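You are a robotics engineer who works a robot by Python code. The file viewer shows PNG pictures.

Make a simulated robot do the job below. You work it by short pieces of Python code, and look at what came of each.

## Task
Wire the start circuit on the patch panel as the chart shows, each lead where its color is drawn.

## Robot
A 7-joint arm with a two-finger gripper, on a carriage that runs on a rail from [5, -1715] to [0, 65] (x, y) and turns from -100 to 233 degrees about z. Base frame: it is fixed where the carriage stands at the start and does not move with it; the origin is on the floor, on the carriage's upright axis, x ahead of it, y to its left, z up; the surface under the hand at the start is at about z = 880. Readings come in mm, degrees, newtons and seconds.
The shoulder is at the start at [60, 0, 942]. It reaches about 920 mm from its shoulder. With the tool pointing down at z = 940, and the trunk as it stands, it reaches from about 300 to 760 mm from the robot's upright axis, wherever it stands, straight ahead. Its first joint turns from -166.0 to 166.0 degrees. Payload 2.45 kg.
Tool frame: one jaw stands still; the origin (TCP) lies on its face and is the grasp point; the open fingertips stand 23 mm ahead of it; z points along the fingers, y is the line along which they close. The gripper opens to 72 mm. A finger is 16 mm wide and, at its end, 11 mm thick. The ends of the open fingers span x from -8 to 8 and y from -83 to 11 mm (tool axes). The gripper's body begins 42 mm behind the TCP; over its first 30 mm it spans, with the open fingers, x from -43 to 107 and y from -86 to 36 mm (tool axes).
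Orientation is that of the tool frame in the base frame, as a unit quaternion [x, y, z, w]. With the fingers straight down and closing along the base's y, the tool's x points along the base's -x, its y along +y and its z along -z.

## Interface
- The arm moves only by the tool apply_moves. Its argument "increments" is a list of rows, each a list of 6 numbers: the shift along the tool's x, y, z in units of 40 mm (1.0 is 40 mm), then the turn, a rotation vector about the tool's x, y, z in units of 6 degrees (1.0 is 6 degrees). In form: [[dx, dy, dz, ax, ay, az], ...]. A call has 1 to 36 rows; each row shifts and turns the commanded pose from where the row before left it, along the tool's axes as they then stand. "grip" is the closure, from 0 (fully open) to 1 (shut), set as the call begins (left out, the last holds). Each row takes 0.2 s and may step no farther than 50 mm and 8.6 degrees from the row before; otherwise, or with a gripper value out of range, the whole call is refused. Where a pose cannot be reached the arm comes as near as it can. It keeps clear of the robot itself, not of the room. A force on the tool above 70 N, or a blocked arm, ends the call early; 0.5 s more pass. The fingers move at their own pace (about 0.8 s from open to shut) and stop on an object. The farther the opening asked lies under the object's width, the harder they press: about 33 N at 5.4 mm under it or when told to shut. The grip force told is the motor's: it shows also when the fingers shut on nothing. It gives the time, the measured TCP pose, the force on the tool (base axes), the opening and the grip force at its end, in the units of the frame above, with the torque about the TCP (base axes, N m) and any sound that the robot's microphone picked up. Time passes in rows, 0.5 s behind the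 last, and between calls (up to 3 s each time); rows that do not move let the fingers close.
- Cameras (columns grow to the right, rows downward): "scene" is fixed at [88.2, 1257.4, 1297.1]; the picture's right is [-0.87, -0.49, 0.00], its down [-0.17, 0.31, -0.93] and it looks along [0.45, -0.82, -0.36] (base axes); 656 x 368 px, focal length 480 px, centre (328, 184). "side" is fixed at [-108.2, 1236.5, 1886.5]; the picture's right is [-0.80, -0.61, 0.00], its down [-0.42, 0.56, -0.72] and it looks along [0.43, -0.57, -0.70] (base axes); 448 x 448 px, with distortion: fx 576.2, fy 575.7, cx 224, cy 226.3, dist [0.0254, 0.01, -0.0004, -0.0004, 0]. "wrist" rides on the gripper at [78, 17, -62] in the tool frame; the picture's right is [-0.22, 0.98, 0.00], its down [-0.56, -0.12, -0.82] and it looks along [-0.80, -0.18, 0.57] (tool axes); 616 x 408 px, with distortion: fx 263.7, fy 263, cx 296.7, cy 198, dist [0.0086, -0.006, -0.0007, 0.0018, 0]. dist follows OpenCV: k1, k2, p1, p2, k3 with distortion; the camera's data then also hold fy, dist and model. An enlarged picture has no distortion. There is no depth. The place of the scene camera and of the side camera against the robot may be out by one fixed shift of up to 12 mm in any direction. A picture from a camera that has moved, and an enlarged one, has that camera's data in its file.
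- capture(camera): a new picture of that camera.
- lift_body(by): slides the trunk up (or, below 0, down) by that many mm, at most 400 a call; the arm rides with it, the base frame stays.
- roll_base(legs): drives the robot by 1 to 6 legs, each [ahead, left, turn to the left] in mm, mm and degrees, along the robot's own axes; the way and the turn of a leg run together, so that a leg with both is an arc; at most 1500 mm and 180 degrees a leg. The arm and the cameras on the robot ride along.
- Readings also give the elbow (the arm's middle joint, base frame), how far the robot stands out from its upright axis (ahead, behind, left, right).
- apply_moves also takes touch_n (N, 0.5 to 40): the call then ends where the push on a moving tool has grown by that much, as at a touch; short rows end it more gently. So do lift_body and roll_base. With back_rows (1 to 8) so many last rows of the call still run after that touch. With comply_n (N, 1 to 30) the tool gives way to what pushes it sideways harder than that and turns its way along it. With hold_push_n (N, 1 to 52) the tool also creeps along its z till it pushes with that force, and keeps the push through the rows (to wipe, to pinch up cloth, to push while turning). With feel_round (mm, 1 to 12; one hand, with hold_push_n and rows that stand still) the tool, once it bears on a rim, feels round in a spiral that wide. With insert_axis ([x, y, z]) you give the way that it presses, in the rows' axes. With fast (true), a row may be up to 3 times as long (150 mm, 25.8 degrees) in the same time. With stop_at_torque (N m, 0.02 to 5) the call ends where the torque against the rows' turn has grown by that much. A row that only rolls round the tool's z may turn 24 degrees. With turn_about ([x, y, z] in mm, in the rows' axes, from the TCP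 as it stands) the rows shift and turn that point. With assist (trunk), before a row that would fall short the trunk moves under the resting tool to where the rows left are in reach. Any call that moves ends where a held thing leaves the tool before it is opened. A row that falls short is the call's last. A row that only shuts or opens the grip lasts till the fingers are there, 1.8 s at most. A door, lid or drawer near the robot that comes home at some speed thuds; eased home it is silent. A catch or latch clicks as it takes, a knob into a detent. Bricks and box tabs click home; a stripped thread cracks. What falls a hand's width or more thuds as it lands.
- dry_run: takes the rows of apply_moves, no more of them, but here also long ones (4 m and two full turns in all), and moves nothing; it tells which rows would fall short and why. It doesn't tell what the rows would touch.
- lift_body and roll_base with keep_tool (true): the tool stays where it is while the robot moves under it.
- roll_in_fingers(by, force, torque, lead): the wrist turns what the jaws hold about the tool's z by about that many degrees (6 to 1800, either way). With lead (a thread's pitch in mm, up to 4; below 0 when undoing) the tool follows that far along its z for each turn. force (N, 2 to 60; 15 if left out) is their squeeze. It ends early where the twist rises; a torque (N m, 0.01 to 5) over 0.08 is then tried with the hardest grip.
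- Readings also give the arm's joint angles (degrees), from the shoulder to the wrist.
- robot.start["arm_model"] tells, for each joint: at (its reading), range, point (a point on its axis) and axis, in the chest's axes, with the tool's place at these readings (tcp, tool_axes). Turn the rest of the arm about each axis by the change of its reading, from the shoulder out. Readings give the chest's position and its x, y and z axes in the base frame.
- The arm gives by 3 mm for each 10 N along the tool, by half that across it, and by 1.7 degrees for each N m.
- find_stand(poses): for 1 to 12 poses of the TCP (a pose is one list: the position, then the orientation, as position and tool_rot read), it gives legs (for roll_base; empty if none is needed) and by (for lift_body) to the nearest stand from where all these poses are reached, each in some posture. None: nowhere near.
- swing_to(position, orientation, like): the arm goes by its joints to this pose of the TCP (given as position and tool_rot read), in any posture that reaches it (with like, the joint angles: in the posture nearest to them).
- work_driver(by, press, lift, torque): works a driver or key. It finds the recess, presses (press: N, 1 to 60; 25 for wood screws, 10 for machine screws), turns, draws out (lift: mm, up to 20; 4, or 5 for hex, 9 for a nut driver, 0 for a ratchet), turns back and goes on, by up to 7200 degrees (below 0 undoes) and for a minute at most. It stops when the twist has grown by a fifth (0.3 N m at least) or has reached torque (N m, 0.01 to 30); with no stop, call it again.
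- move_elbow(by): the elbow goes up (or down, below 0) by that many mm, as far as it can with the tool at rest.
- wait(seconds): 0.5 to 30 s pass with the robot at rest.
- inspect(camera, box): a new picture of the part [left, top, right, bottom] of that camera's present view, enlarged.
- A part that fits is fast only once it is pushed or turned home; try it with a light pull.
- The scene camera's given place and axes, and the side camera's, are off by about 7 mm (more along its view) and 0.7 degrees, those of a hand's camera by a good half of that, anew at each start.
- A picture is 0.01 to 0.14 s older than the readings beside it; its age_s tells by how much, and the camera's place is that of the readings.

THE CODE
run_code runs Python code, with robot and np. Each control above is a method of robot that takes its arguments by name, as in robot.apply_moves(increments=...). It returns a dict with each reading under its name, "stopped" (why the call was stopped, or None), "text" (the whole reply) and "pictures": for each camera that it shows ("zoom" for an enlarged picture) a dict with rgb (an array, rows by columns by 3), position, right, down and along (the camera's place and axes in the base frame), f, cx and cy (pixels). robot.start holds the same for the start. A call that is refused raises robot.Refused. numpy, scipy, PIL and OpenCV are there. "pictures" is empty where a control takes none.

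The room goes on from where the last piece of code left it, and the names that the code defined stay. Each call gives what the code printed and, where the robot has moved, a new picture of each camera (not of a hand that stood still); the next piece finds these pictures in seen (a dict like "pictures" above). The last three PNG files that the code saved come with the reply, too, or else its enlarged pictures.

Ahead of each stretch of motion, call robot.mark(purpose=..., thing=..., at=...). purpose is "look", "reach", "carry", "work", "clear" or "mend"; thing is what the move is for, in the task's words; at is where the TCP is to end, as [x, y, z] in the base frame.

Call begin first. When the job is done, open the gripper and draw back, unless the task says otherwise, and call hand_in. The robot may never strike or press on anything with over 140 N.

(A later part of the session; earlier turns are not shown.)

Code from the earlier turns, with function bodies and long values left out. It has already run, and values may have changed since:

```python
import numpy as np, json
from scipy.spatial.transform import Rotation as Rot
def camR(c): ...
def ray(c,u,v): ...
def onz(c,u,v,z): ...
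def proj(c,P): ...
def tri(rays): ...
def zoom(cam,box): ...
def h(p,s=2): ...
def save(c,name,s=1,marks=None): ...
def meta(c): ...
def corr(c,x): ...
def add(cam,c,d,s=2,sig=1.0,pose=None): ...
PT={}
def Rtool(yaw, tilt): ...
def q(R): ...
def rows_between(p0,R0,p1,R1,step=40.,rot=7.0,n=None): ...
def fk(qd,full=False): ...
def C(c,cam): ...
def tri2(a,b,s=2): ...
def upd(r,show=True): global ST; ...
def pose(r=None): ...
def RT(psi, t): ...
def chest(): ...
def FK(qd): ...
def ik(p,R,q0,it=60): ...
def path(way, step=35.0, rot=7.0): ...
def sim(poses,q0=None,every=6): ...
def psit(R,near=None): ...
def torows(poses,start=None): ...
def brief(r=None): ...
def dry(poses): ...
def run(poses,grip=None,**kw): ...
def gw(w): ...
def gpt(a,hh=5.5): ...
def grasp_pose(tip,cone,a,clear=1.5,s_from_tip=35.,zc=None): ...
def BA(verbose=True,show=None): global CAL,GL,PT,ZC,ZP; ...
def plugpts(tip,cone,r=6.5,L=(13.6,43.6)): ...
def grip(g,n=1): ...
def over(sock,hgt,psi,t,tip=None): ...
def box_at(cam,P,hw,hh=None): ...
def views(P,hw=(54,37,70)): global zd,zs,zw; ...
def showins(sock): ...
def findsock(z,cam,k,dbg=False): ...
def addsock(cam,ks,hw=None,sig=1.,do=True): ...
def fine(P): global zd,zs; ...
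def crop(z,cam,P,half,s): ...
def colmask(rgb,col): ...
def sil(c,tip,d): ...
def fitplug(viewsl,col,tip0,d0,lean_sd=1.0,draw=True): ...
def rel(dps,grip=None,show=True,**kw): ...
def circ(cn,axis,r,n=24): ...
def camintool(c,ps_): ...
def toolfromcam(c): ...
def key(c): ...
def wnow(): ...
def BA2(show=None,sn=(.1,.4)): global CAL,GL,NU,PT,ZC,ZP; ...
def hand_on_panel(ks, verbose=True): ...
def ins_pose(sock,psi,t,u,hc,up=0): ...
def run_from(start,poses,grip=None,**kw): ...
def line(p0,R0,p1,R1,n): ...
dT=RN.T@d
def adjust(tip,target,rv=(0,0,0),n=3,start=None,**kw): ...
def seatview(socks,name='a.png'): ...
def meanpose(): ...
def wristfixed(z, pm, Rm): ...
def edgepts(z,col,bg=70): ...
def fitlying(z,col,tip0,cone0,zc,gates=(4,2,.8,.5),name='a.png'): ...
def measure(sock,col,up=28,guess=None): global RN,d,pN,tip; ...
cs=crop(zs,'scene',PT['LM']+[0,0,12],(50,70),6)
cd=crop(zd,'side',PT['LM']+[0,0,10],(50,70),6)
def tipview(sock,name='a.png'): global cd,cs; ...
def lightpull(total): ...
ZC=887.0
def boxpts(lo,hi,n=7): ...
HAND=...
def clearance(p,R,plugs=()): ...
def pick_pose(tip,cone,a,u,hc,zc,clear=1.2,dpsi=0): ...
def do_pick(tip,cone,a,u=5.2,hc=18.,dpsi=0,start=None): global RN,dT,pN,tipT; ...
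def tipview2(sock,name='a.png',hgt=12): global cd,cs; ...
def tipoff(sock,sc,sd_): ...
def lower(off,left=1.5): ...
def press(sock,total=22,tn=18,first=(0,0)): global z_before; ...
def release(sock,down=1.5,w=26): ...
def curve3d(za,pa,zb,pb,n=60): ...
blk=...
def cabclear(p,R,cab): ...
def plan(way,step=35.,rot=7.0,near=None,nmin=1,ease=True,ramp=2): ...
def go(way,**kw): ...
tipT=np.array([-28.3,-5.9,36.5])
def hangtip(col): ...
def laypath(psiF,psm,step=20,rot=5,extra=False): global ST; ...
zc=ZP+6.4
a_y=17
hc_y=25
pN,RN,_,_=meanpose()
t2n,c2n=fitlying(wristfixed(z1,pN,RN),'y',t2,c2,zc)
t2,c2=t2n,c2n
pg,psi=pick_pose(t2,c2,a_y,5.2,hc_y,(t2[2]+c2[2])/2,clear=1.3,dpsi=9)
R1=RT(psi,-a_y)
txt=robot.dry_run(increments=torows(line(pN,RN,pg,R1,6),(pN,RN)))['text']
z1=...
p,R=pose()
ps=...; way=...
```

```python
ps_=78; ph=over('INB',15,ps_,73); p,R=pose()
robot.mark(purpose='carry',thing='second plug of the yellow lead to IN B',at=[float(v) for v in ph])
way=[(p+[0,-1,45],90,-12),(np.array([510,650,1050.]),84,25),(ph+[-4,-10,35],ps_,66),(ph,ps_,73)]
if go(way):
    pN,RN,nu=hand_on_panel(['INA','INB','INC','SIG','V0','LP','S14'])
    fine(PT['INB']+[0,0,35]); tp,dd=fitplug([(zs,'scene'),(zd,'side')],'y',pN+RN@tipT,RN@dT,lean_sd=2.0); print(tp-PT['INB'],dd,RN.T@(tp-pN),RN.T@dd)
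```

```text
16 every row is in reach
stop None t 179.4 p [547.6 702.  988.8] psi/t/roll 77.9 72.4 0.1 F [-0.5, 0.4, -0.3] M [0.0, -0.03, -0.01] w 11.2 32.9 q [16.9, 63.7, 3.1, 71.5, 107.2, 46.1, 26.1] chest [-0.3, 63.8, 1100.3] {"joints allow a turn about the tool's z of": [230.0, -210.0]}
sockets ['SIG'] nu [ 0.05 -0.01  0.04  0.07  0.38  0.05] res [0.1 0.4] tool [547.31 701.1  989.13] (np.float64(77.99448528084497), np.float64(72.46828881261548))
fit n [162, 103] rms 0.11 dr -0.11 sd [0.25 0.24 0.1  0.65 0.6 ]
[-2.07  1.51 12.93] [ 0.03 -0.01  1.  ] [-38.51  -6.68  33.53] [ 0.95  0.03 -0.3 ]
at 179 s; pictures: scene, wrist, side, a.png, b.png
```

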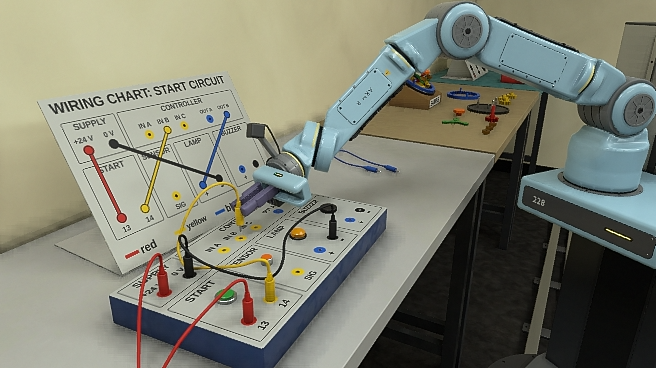

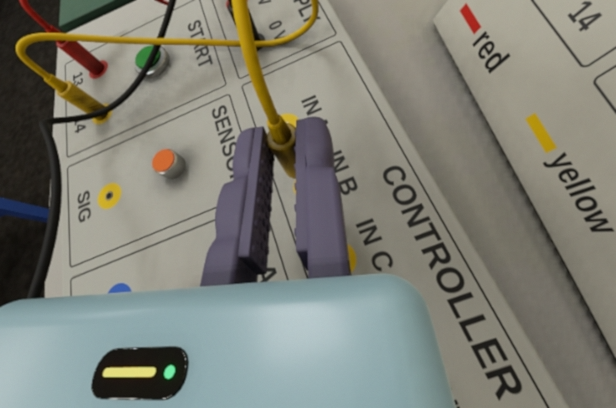

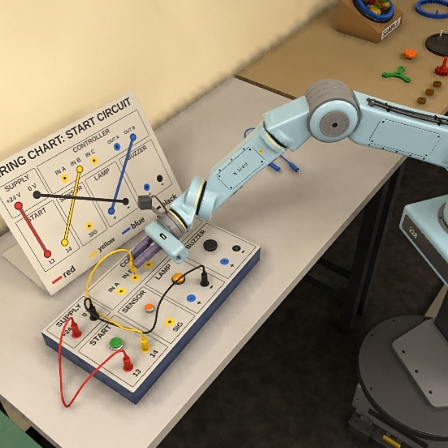

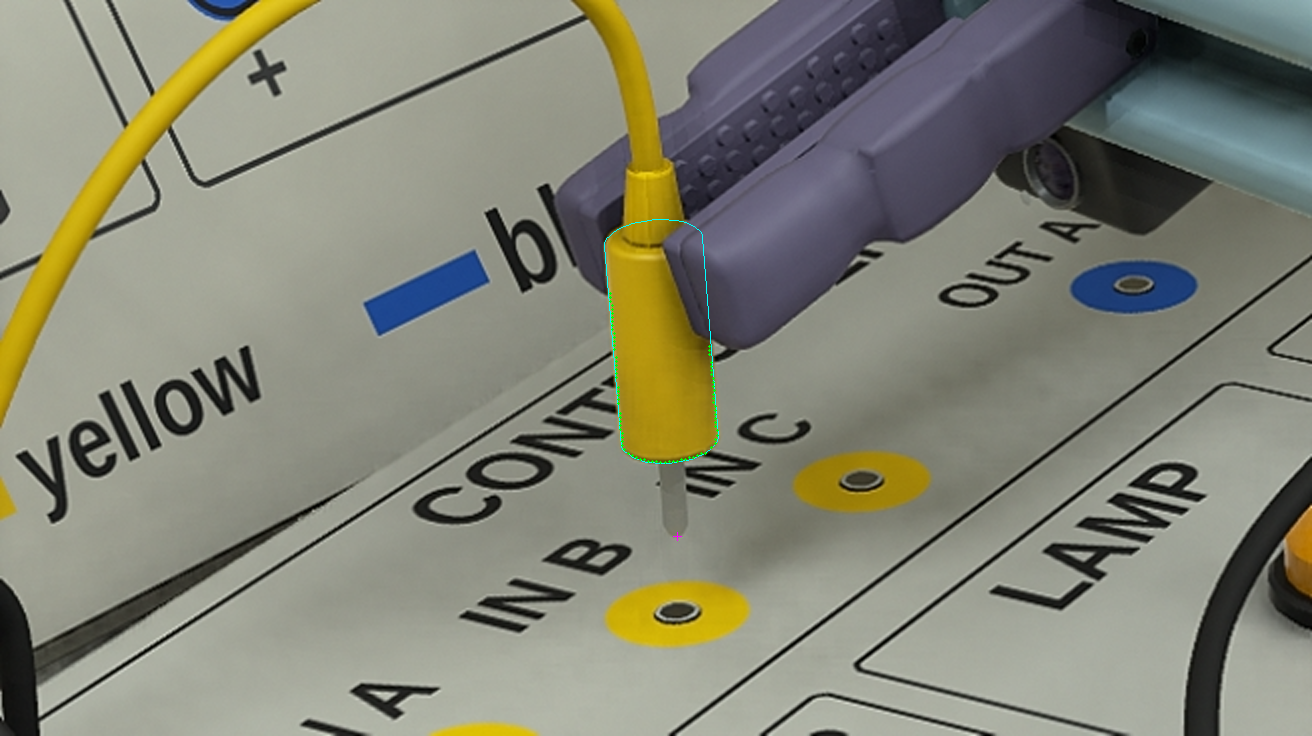

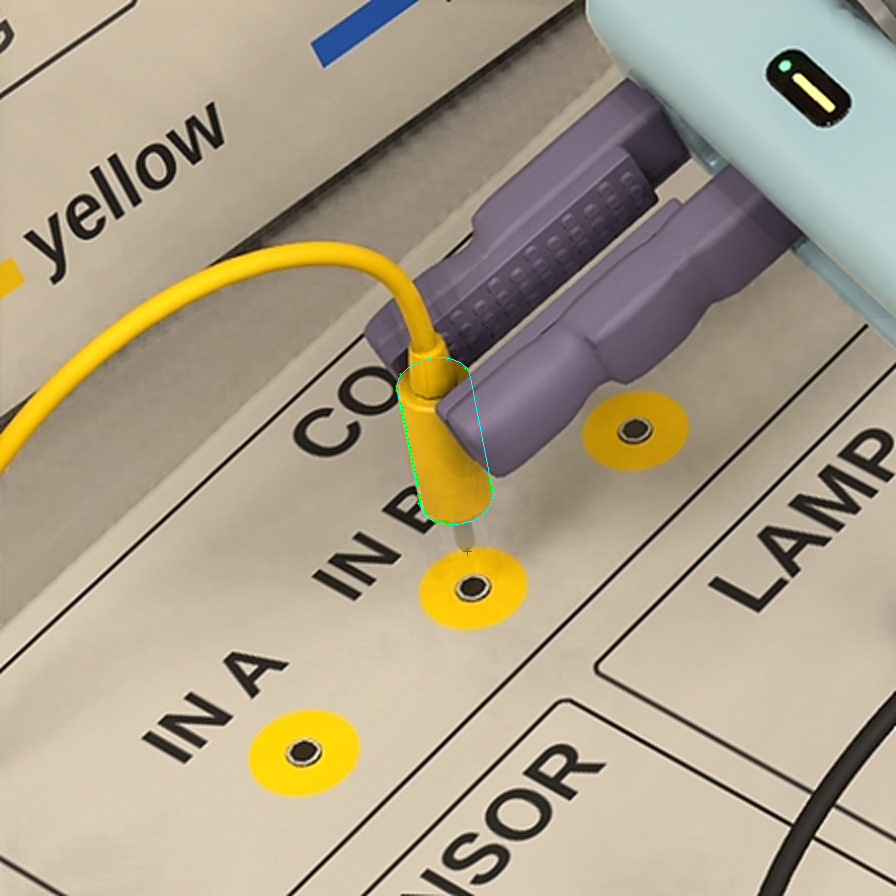

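```python
tipview2('INB','a.png',9); print(proj(C(cs,'scene'),tp), proj(C(cd,'side'),tp)+[600,0], np.degrees(dd[:2]))
```

```text
[[316.45 428.11]] [[904.19 470.23]] [ 1.84 -0.34]
at 179 s; pictures: a.png
```

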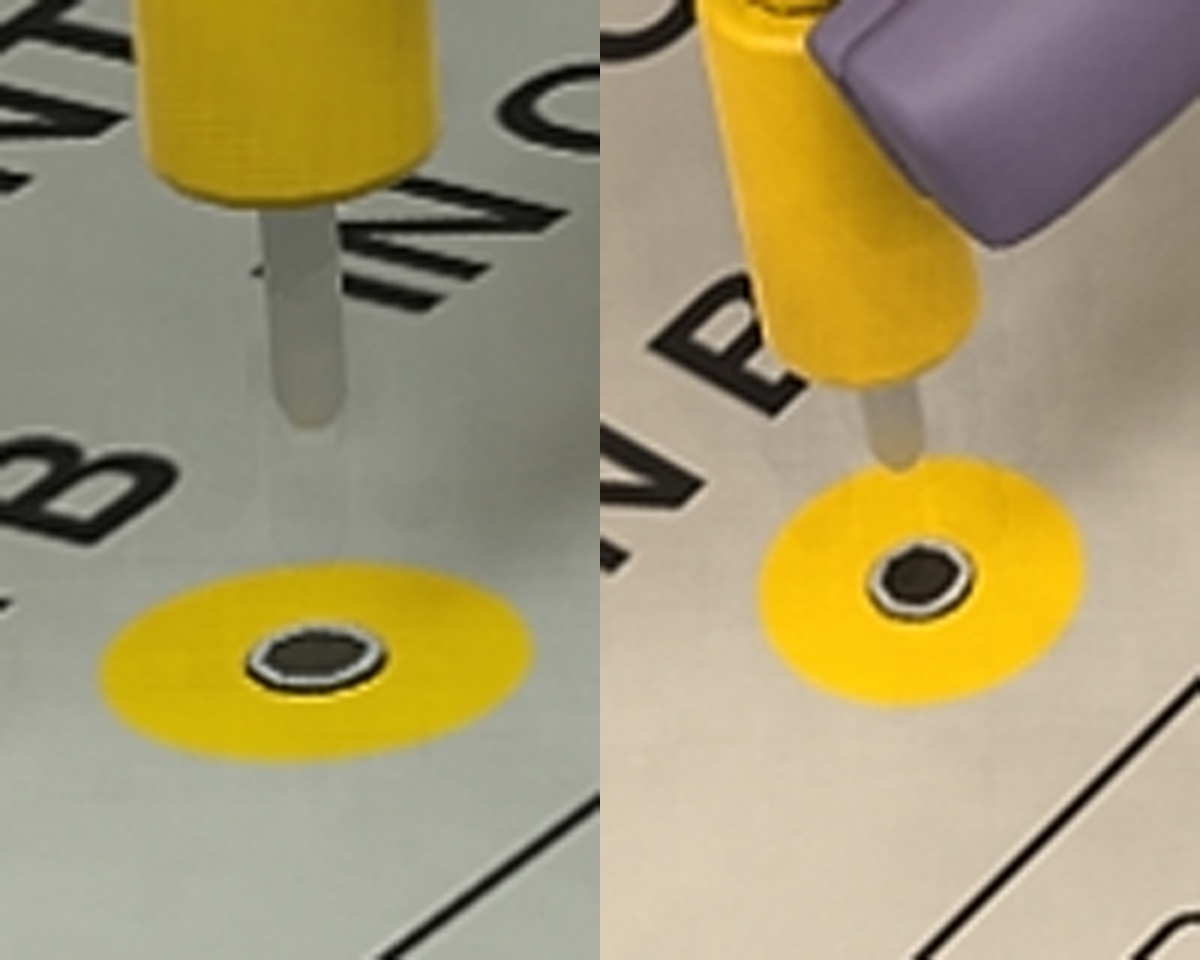

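```python
off=tipoff('INB',(311,422),(900,461))
tipT=RN.T@(PT['INB']+off-pN)
def lower2(off,rv,left=1.5):
    p,R=pose(); tip=p+R@tipT; dx=-np.array([off[0],off[1],0]); dz=off[2]-left; ps=[]
    for kx,kz in((.6,.4),(1,.8),(1,1)):
        Rk=Rot.from_rotvec(np.radians(rv)*kx).as_matrix()@R; ps.append((tip+dx*kx-[0,0,dz*kz]-Rk@tipT,Rk))
    run_from((p,R),ps)
lower2(off,np.array([0,-1.2,0]),left=1.6); tipview('INB')
```

```text
tip off [-1.44  1.12 12.89] [0.04, 0.04]
stop None t 180.4 p [549.  702.6 977.9] psi/t/roll 78.0 72.8 1.1 F [0.0, 0.4, -0.7] M [-0.02, 0.03, 0.0] w 11.2 32.4 q [16.8, 64.9, 2.9, 71.2, 108.5, 46.7, 23.4] chest [-0.3, 63.8, 1100.3] {"joints allow a turn about the tool's z of": [230.0, -210.0]}
at 180 s; pictures: scene, wrist, side, a.png
```

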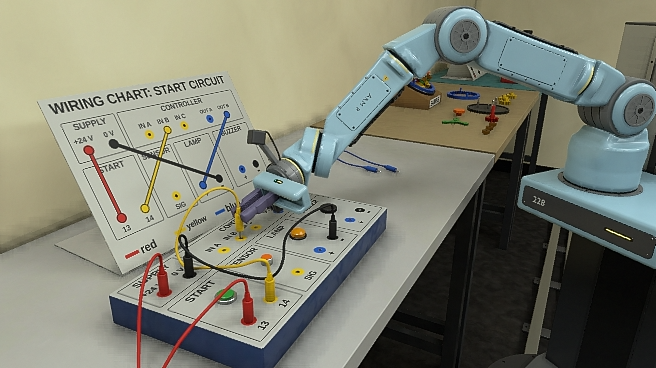

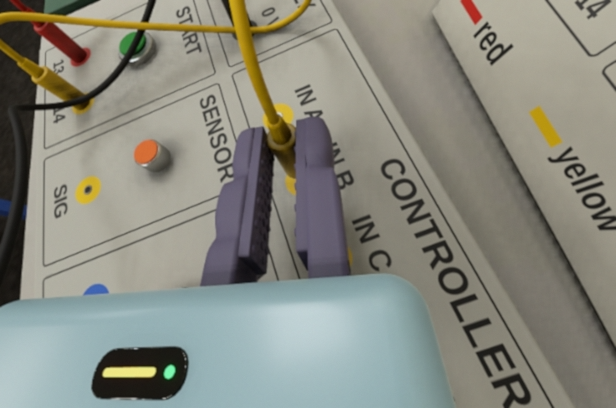

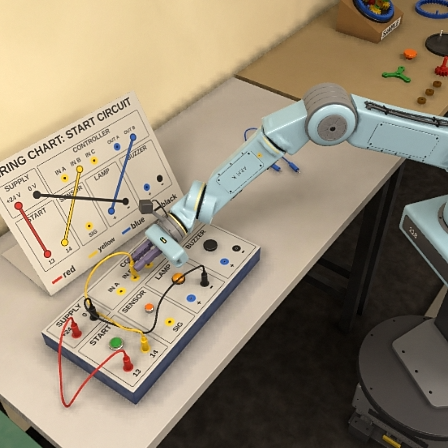

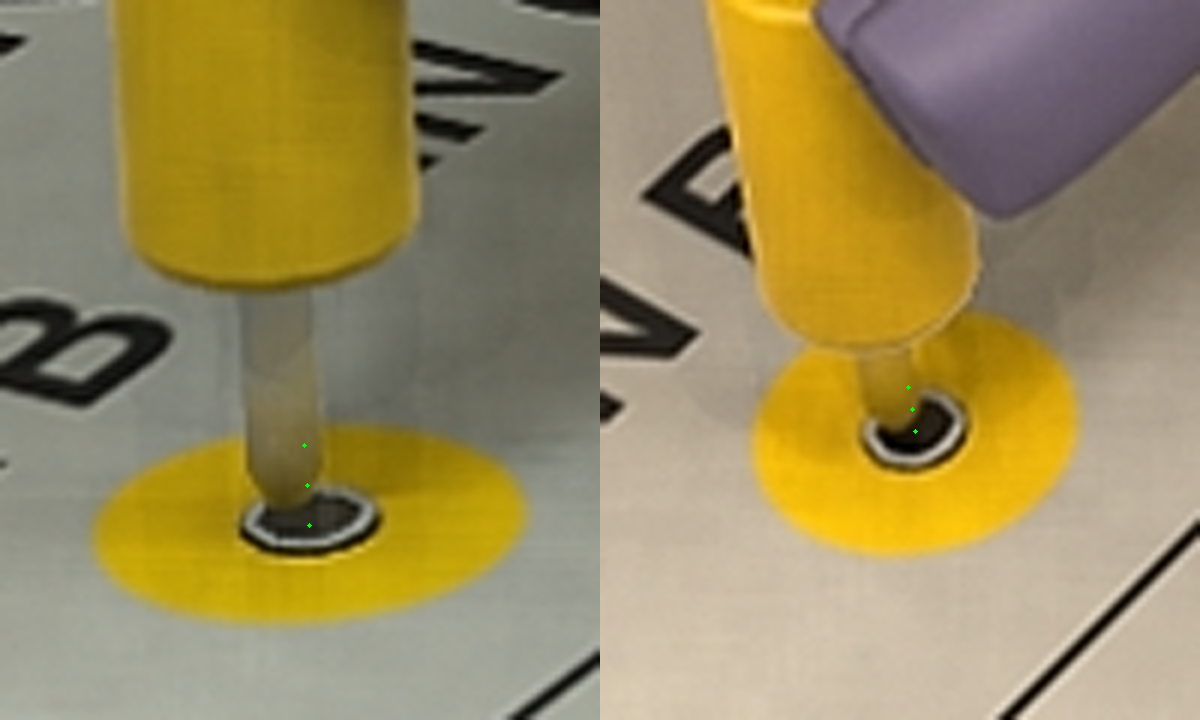

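```python
off=tipoff('INB',(286,500),(897,422)); p,R=pose(); print(clearance(p-[0,0,14.8],R))
```

```text
tip off [0.29 1.06 1.62] [0.05, 0.05]
{'body': [24.4, 73.3], 'box': [6.3, 55.2], 'cam': [121.0, 169.9], 'ring': [21.5, 70.4], 'fing': [18.5, 67.4]}
at 180 s; pictures: none, as the robot has not moved
```

```python
press('INB',22,first=(-.35,-.95)); seatview(['INB'])
```

```text
stop None t 183.3 p [549.4 699.9 961.1] psi/t/roll 78.0 73.9 0.9 F [-1.6, -2.0, 14.6] M [0.22, 0.09, 0.03] w 11.2 33.2 q [17.1, 67.0, 3.2, 70.5, 109.5, 48.7, 20.8] chest [-0.1, 62.1, 1100.9] {'mean force': [-2.53, -2.35, 14.02], "joints allow a turn about the tool's z of": [240.0, -250.0], 'heard': 'snap'}
sank 16.799999999999955
at 183 s; pictures: scene, wrist, side, a.png
```

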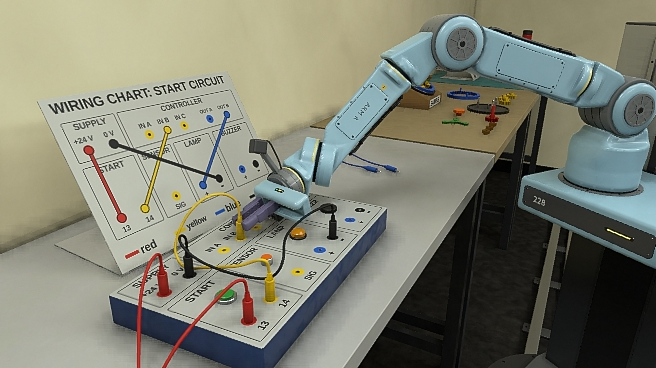

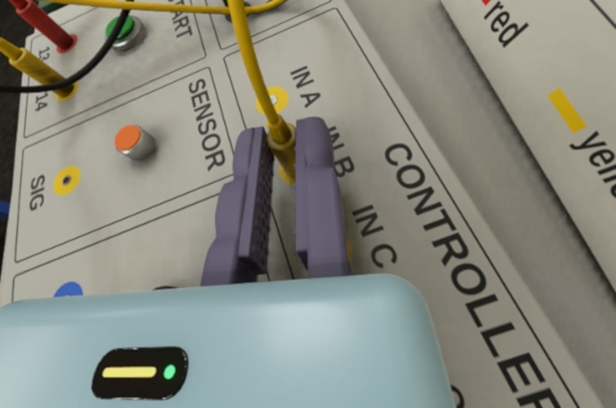

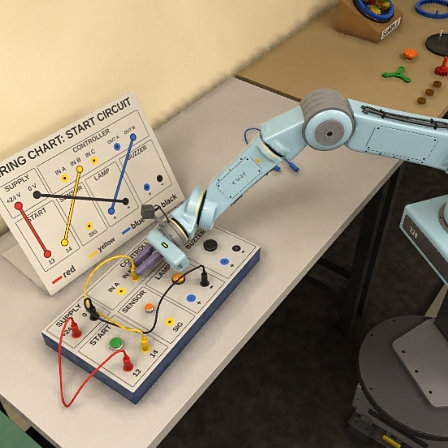

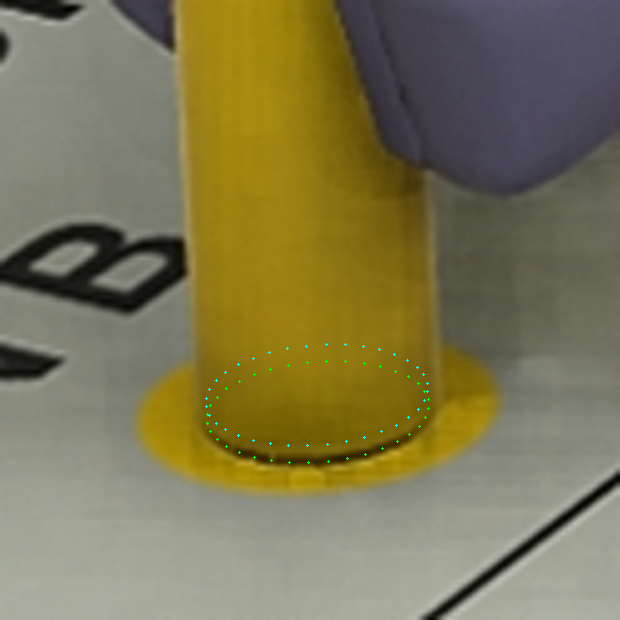

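```python
lightpull(7.2); seatview(['INB'])
z7=zoom('scene',[310,130,418,190]); save(z7,'c.png',2,[proj(C(z7,'scene'),PT[k])[0] for k in('B1t','B1c','B2t','B2c')])
```

```text
stop None t 184.4 p [549.5 700.4 961.4] psi/t/roll 77.8 73.2 0.9 F [-0.7, -0.9, 1.1] M [0.1, 0.12, 0.04] w 11.2 33.3 q [17.0, 66.7, 3.1, 70.7, 109.1, 47.9, 21.6] chest [-0.1, 62.8, 1100.5] {'mean force': [-1.8, -0.94, 2.04], "joints allow a turn about the tool's z of": [240.0, -250.0]}
at 184 s; pictures: scene, wrist, side, a.png, c.png
```

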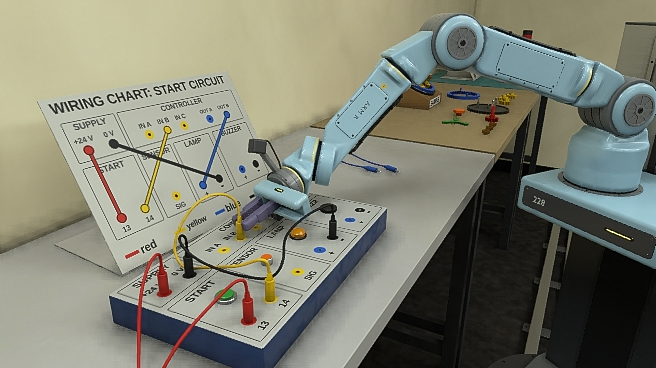

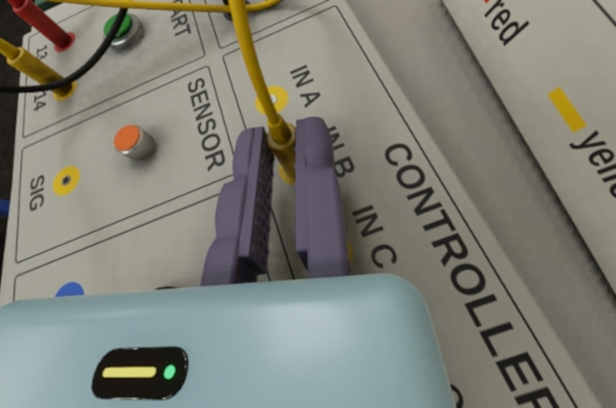

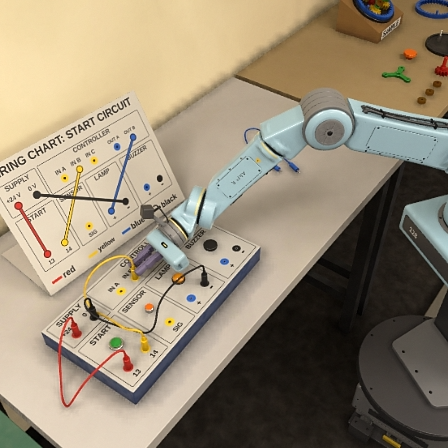

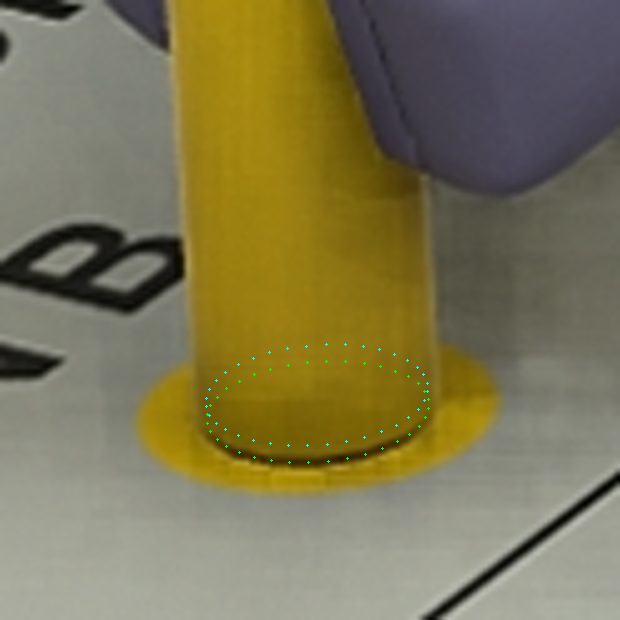

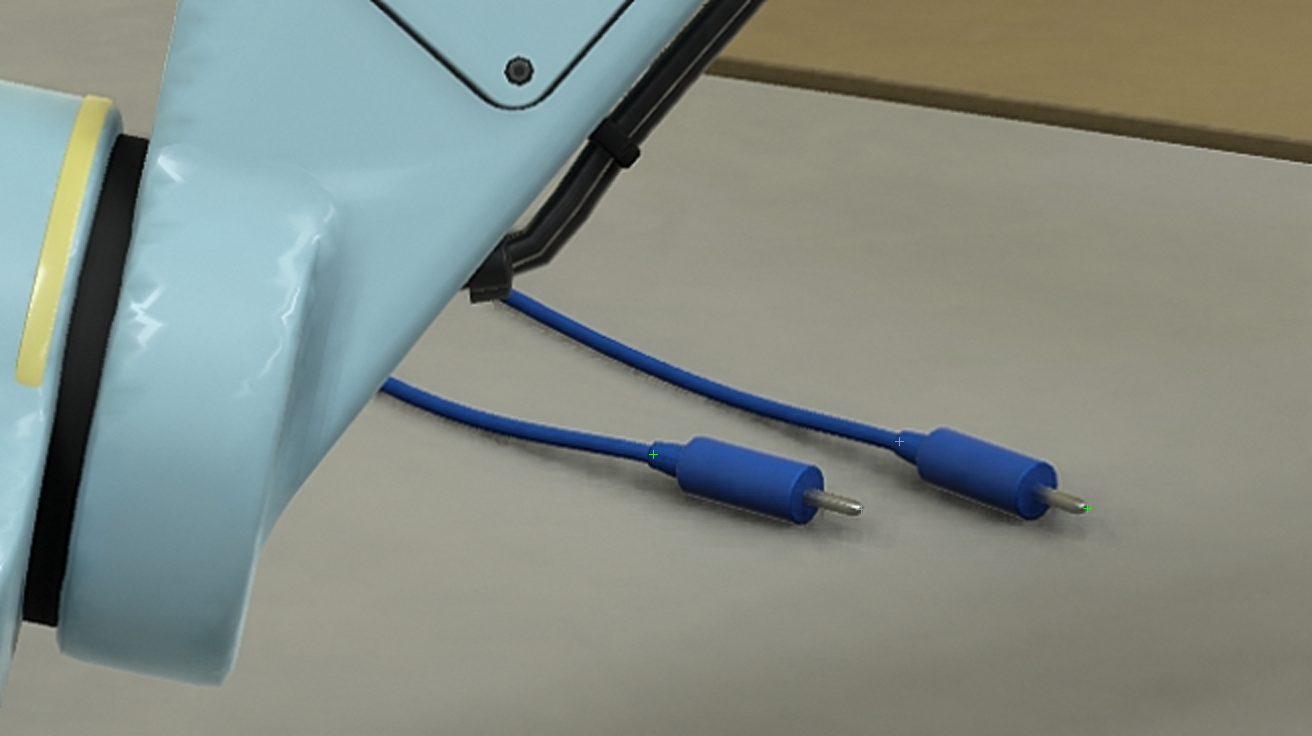

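```python
lightpull(2.6); seatview(['INB'])
```

```text
stop None t 185.5 p [548.4 700.4 961.8] psi/t/roll 77.9 72.9 1.1 F [0.0, 0.5, -3.3] M [0.02, 0.01, 0.03] w 11.2 32.7 q [16.9, 66.5, 3.0, 70.8, 109.3, 47.7, 21.6] chest [0.2, 63.2, 1100.5] {'mean force': [-0.3, 0.42, -3.0], "joints allow a turn about the tool's z of": [230.0, -250.0]}
at 186 s; pictures: scene, wrist, side, a.png
```

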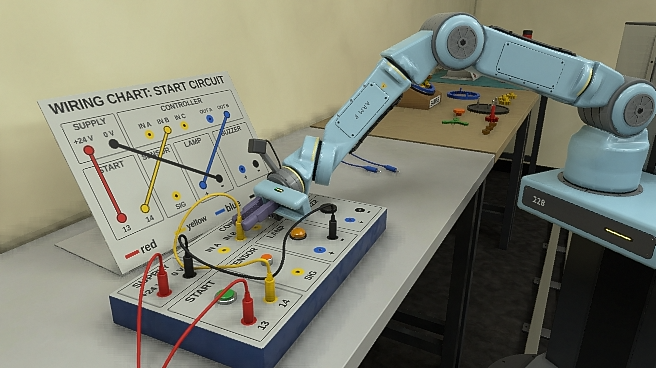

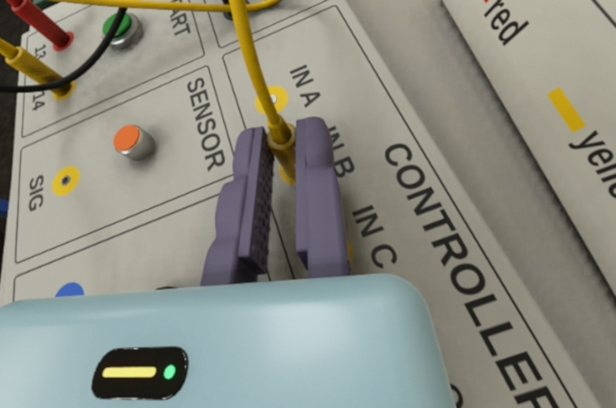

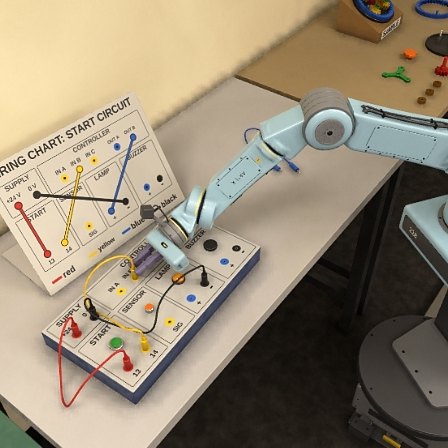

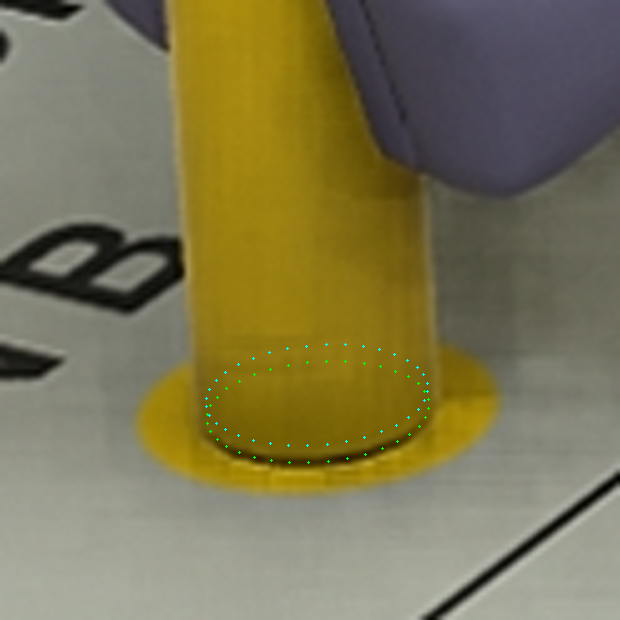

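```python
t2,c2=PT['B2t'].copy(),PT['B2c'].copy(); t2[2]=c2[2]=ZC
pg,psi=pick_pose(t2,c2,30,5.2,18.5,ZC); print(pg,psi,clearance(pg,RT(psi,-30)))
p,R=pose(); right=R[:,1]; fw=np.array([-right[1],right[0],0]); a0,t0=psit(R)
w0=[(p+right*3-fw*9+[0,0,7],a0,t0),(p+right*5-fw*35+[0,0,55],a0,t0-3)]
wayB=[(np.array([520,520,1075.]),55,45),(np.array([530,300,1040.]),12,-5),(pg+[-2,12,75],psi+2,-27),(pg+[0,0,42],psi,-30)]
ps=plan(w0+wayB); print(len(ps),robot.dry_run(increments=torows(ps)[:36])['text'])
print([ (round(min(v[0] for v in clearance(q,Rq).values())),cabclear(q,Rq,blk)['body'],round((q+HAND['cam']@Rq.T)[:,0].max())) for q,Rq in ps])
tipT0=np.array([-28.3,-5.9,36.5])
for hd in (20,30,40):
    ph=over('OB',15,hd,60,tipT0)
    wayC=[(pg,psi,-30),(pg+[0,3,60],psi,-25),(np.array([545,370,1050.]),(hd+psi)/2,25),(ph+[-3,-15,35],hd,56),(ph,hd,60),(ph-[0,0,30],hd,60)]
    ps=plan(w0+wayB+wayC,step=90,rot=16); print(hd,len(ps),robot.dry_run(increments=torows(ps)[:36])['text'], clearance(ph-[0,0,28],RT(hd,60),['LM']))
```

```text
[562.01 169.13 905.72] -11.109250559273866 {'body': [242.1, 51.1], 'box': [309.5, 76.4], 'cam': [351.6, 26.6], 'ring': [300.2, 74.3], 'fing': [282.6, 1.3]}
24 every row is in reach
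[(10, 26.0, 576), (33, 29.0, 576), (65, 40.0, 574), (90, 65.0, 569), (106, 91.0, 563), (115, 113.0, 560), (121, 133.0, 560), (123, 151.0, 563), (122, 166.0, 570), (120, 179.0, 578), (118, 191.0, 587), (118, 203.0, 596), (123, 216.0, 606), (129, 229.0, 616), (138, 245.0, 625), (150, 263.0, 634), (166, 282.0, 641), (184, 304.0, 649), (197, 329.0, 659), (212, 356.0, 670), (231, 385.0, 679), (248, 411.0, 685), (250, 420.0, 686), (250, 422.0, 686)]
20 19 every row is in reach {'body': [32.6, 81.5, ('LM', 52.8)], 'box': [16.0, 64.9, ('LM', 123.9)], 'cam': [125.5, 174.4, ('LM', 175.4)], 'ring': [36.8, 85.7, ('LM', 104.4)], 'fing': [11.4, 60.2, ('LM', 107.1)]}
30 20 every row is in reach {'body': [32.6, 81.5, ('LM', 66.7)], 'box': [16.0, 64.9, ('LM', 138.7)], 'cam': [125.5, 174.4, ('LM', 182.3)], 'ring': [36.8, 85.7, ('LM', 119.7)], 'fing': [11.4, 60.2, ('LM', 115.6)]}
40 20 every row is in reach {'body': [32.6, 81.5, ('LM', 78.0)], 'box': [16.0, 64.9, ('LM', 150.8)], 'cam': [125.5, 174.4, ('LM', 189.1)], 'ring': [38.7, 85.7, ('LM', 135.3)], 'fing': [11.4, 60.2, ('LM', 124.9)]}
at 186 s; pictures: scene, wrist, side
```

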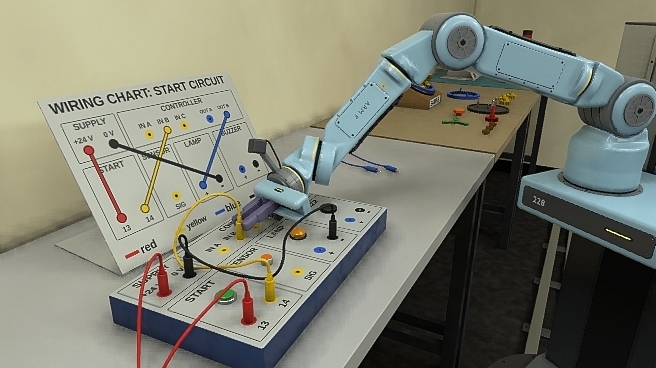

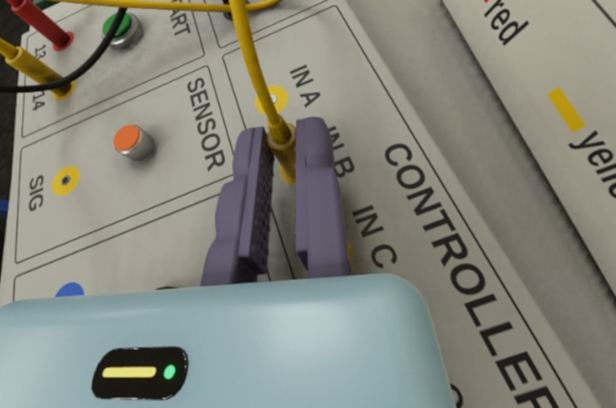

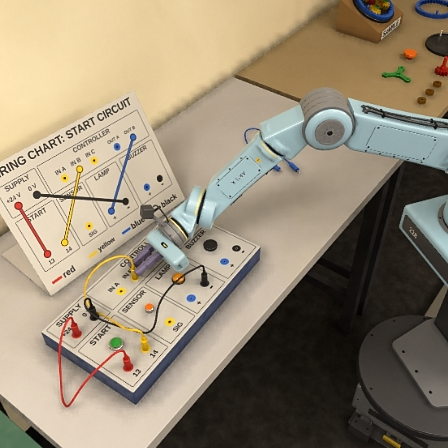

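```python
w0=release('INB',down=1.5,w=26)
robot.mark(purpose='reach',thing='first plug of the blue lead',at=[float(v) for v in pg])
if go(w0+wayB):
    pN,RN,_,_=meanpose(); z1=zoom('wrist',[170,0,420,170]); t2n,c2n=fitlying(wristfixed(z1,pN,RN),'b',t2,c2,ZC); print(t2n,c2n,t2,c2)
    seatview(['INB','S14'],'b.png')
```

```text
stop None t 186.5 p [548.8 700.2 962.1] psi/t/roll 77.8 73.1 1.1 F [1.4, -0.1, 1.9] M [-0.01, 0.02, -0.05] w 25.6 0.1 q [16.9, 66.5, 3.0, 70.8, 109.3, 47.7, 21.6] chest [0.2, 63.0, 1100.6] {"joints allow a turn about the tool's z of": [240.0, -250.0]}
24 every row is in reach
stop None t 192.3 p [564.8 169.2 948.8] psi/t/roll -10.8 -29.6 0.1 F [0.1, 0.0, -0.3] M [-0.01, 0.02, 0.03] w 25.6 0.0 q [30.0, 63.6, -44.0, 77.0, 6.4, 105.0, 133.7] chest [0.1, 63.0, 1100.5] {"joints allow a turn about the tool's z of": [90.0, -360.0]}
lying fit n 234 x [-0.68 -0.03  0.3  -0.46 -0.22 -0.32] sd [0.67 0.27 0.51 0.25 0.34 0.06]
[520.34 185.06 887.4 ] [572.65 174.35 887.2 ] [520.7  184.94 887.  ] [573.65 174.54 887.  ]
at 192 s; pictures: scene, wrist, side, a.png, b.png
```

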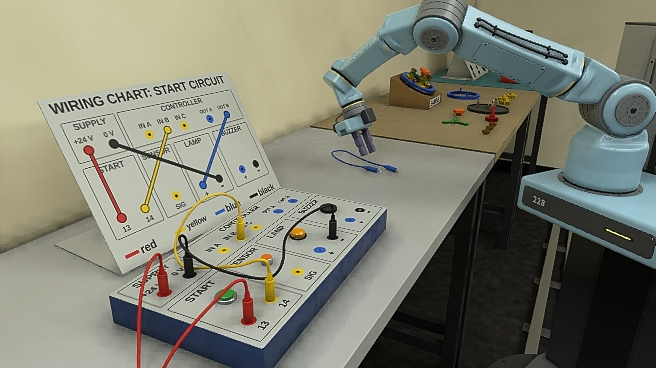

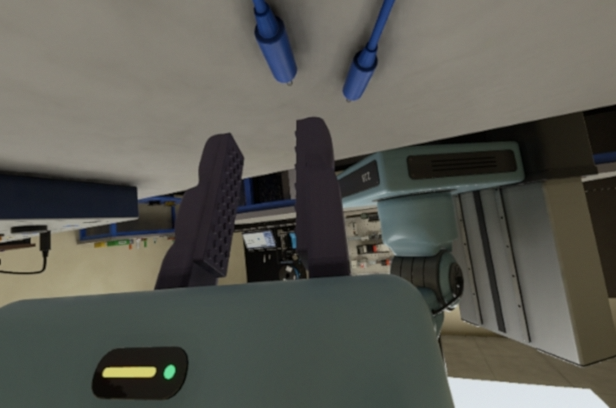

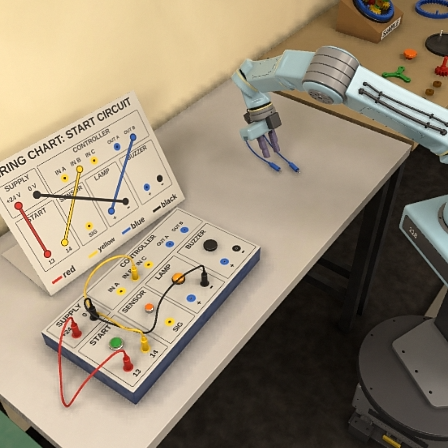

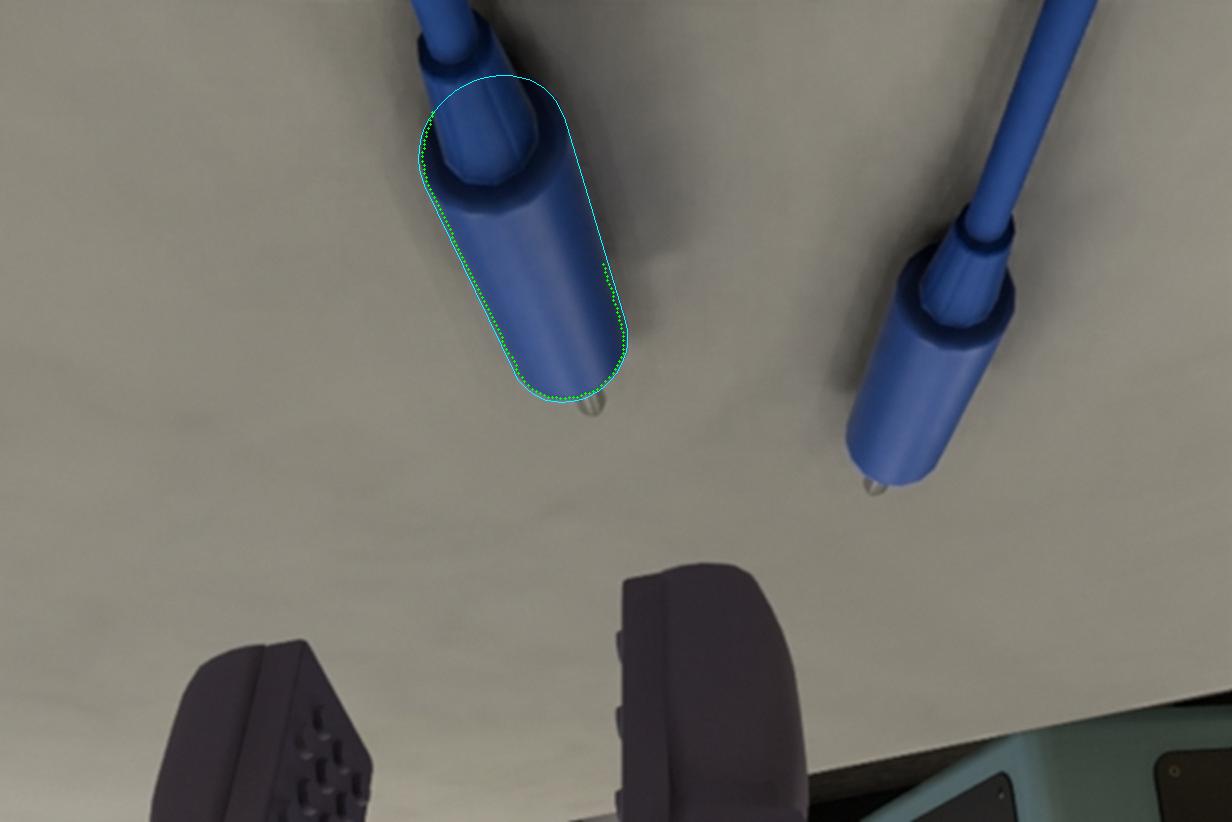

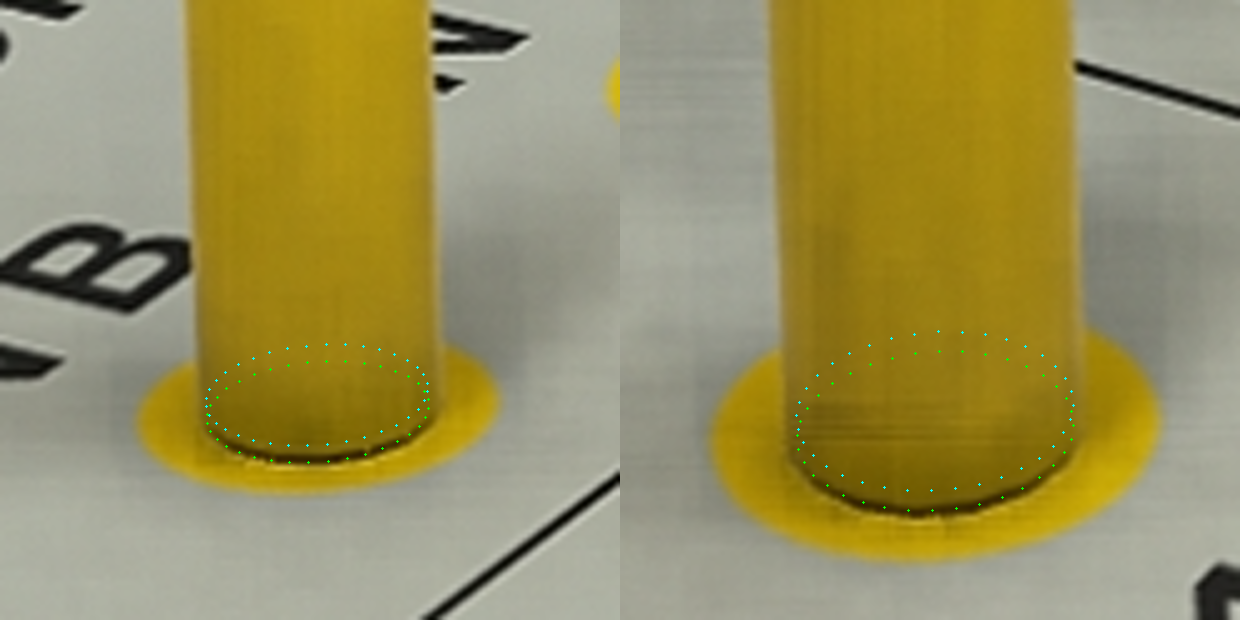

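```python
t2,c2=t2n.copy(),c2n.copy(); t2[2]=c2[2]=ZC
print(do_pick(t2,c2,30,hc=18.5))
z1=zoom('wrist',[170,20,420,190]); save(z1,'a.png',2)
```

```text
[561.22 168.88 905.72] -11.573383270323344 {'body': [242.5, 51.1], 'box': [309.6, 76.4], 'cam': [352.5, 26.6], 'ring': [300.7, 74.3], 'fing': [282.8, 1.3]}
stop None t 194.4 p [559.8 168.1 904.3] psi/t/roll -11.8 -30.3 0.1 F [0.7, -0.2, -0.1] M [0.0, 0.01, -0.01] w 25.6 0.0 q [30.4, 67.9, -43.5, 77.4, 10.8, 101.6, 134.4] chest [0.2, 63.0, 1100.5] {"joints allow a turn about the tool's z of": [90.0, -360.0]}
stop None t 195.4 p [559.7 168.1 904.5] psi/t/roll -11.8 -30.3 0.1 F [-0.7, 0.5, -0.3] M [-0.03, 0.0, -0.02] w 11.6 32.9 q [30.4, 67.8, -43.5, 77.4, 10.8, 101.6, 134.4] chest [0.1, 63.0, 1100.5] {'mean force': [0.11, -0.02, 0.33], "joints allow a turn about the tool's z of": [90.0, -360.0]}
tipT [-28.14  -5.9   37.86] dT [ 0.87  0.   -0.5 ]
True
at 195 s; pictures: scene, wrist, side, a.png
```

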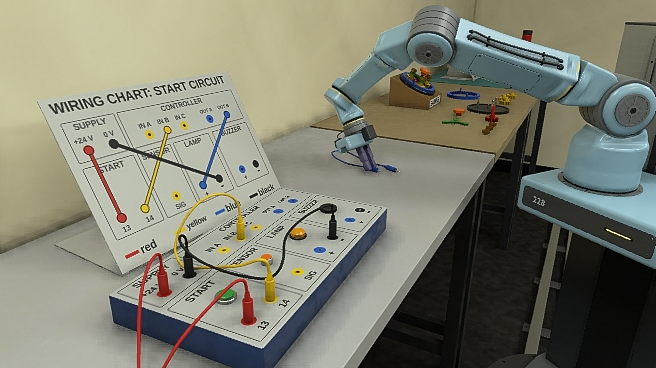

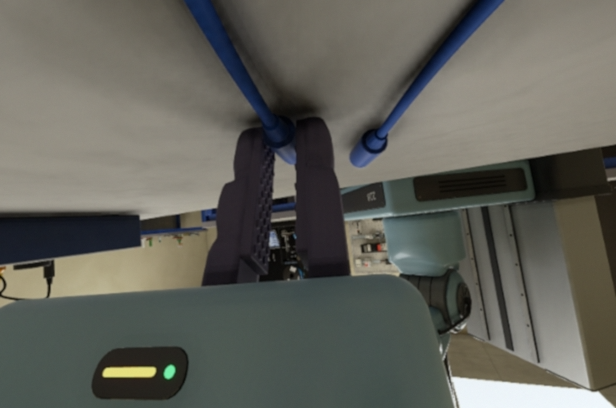

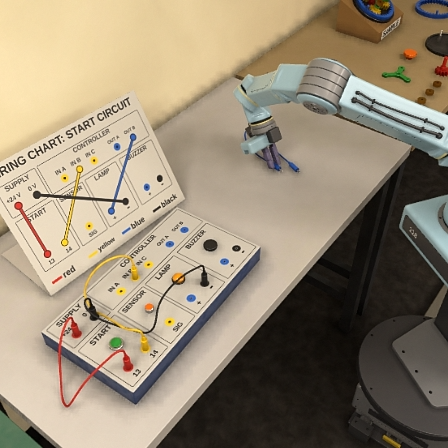

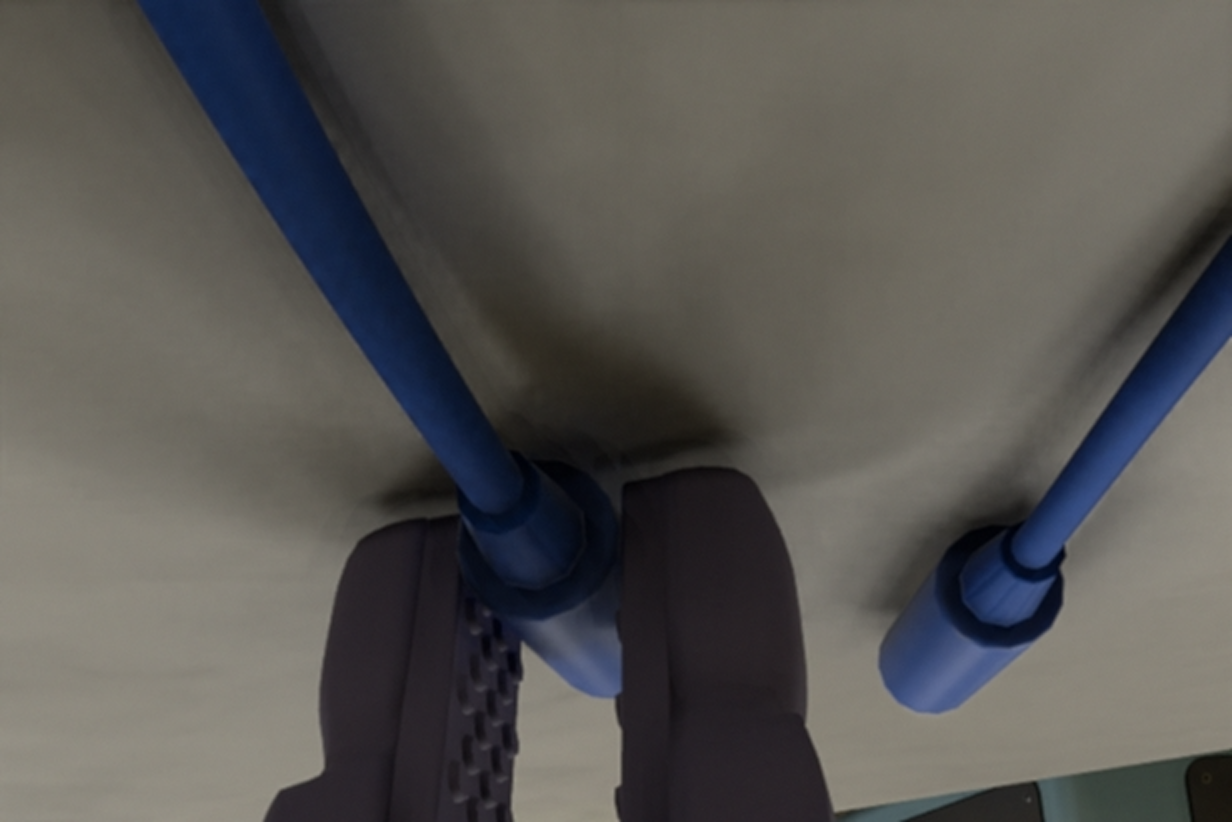

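```python
tipT=np.array([-28.0,-5.9,36.5]); hd=30; ph=over('OB',14,hd,60); p,R=pose(); a0,t0=psit(R)
robot.mark(purpose='carry',thing='first plug of the blue lead to OUT B',at=[float(v) for v in ph])
way=[(p+[0,5,50],a0+1,-25),(np.array([548,350,1030.]),10,25),(ph+[-2,-18,28],hd-1,57),(ph,hd,60)]
ps=plan(way); print([round((q+Rq@tipT)[2]-ZP) for q,Rq in ps],[round(q[1]) for q,Rq in ps],min(min(v[0] for v in clearance(q,Rq).values()) for q,Rq in ps))
if go(way):
    pN,RN,nu=hand_on_panel(['OA','OB','INC','INA','BP','BM'])
    fine(PT['OB']+[0,0,35]); tp,dd=fitplug([(zs,'scene'),(zd,'side')],'b',pN+RN@tipT,RN@dT,lean_sd=1.0); print(tp-PT['OB'],np.degrees(dd[:2]),RN.T@(tp-pN),RN.T@dd)
    tipview2('OB','c.png',9); print(proj(C(cs,'scene'),tp), proj(C(cd,'side'),tp)+[600,0])
```

```text
[-34, -11, 13, 27, 36, 43, 49, 53, 55, 56, 55, 54, 52, 50, 47, 41, 21, 14] [168, 170, 179, 195, 215, 238, 262, 286, 312, 338, 364, 391, 420, 450, 481, 514, 528, 532] 38.1
18 every row is in reach
stop None t 199.6 p [544.7 532.3 987. ] psi/t/roll 30.4 60.0 0.0 F [0.6, -0.4, 0.2] M [-0.01, 0.03, 0.0] w 11.6 32.9 q [-24.4, 67.6, -61.5, 105.4, 142.4, 43.9, 64.1] chest [0.1, 63.0, 1101.0] {"joints allow a turn about the tool's z of": [140.0, -290.0]}
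sockets ['OA', 'INC'] nu [ 0.07 -0.06  0.02  0.41  0.52  0.25] res [ 0.4  0.1 -0.1  0.3] tool [543.98 532.31 988.46] (np.float64(30.53311245392707), np.float64(60.182829933591385))
fit n [152, 57] rms 0.11 dr -0.18 sd [0.21 0.27 0.11 0.67 0.44]
[-0.5   1.84 14.07] [ 1.15 -0.71] [-29.55  -6.83  38.93] [ 0.87  0.02 -0.49]
[[293.38 408.06]] [[882.82 445.61]]
at 200 s; pictures: scene, wrist, side, a.png, b.png, c.png
```

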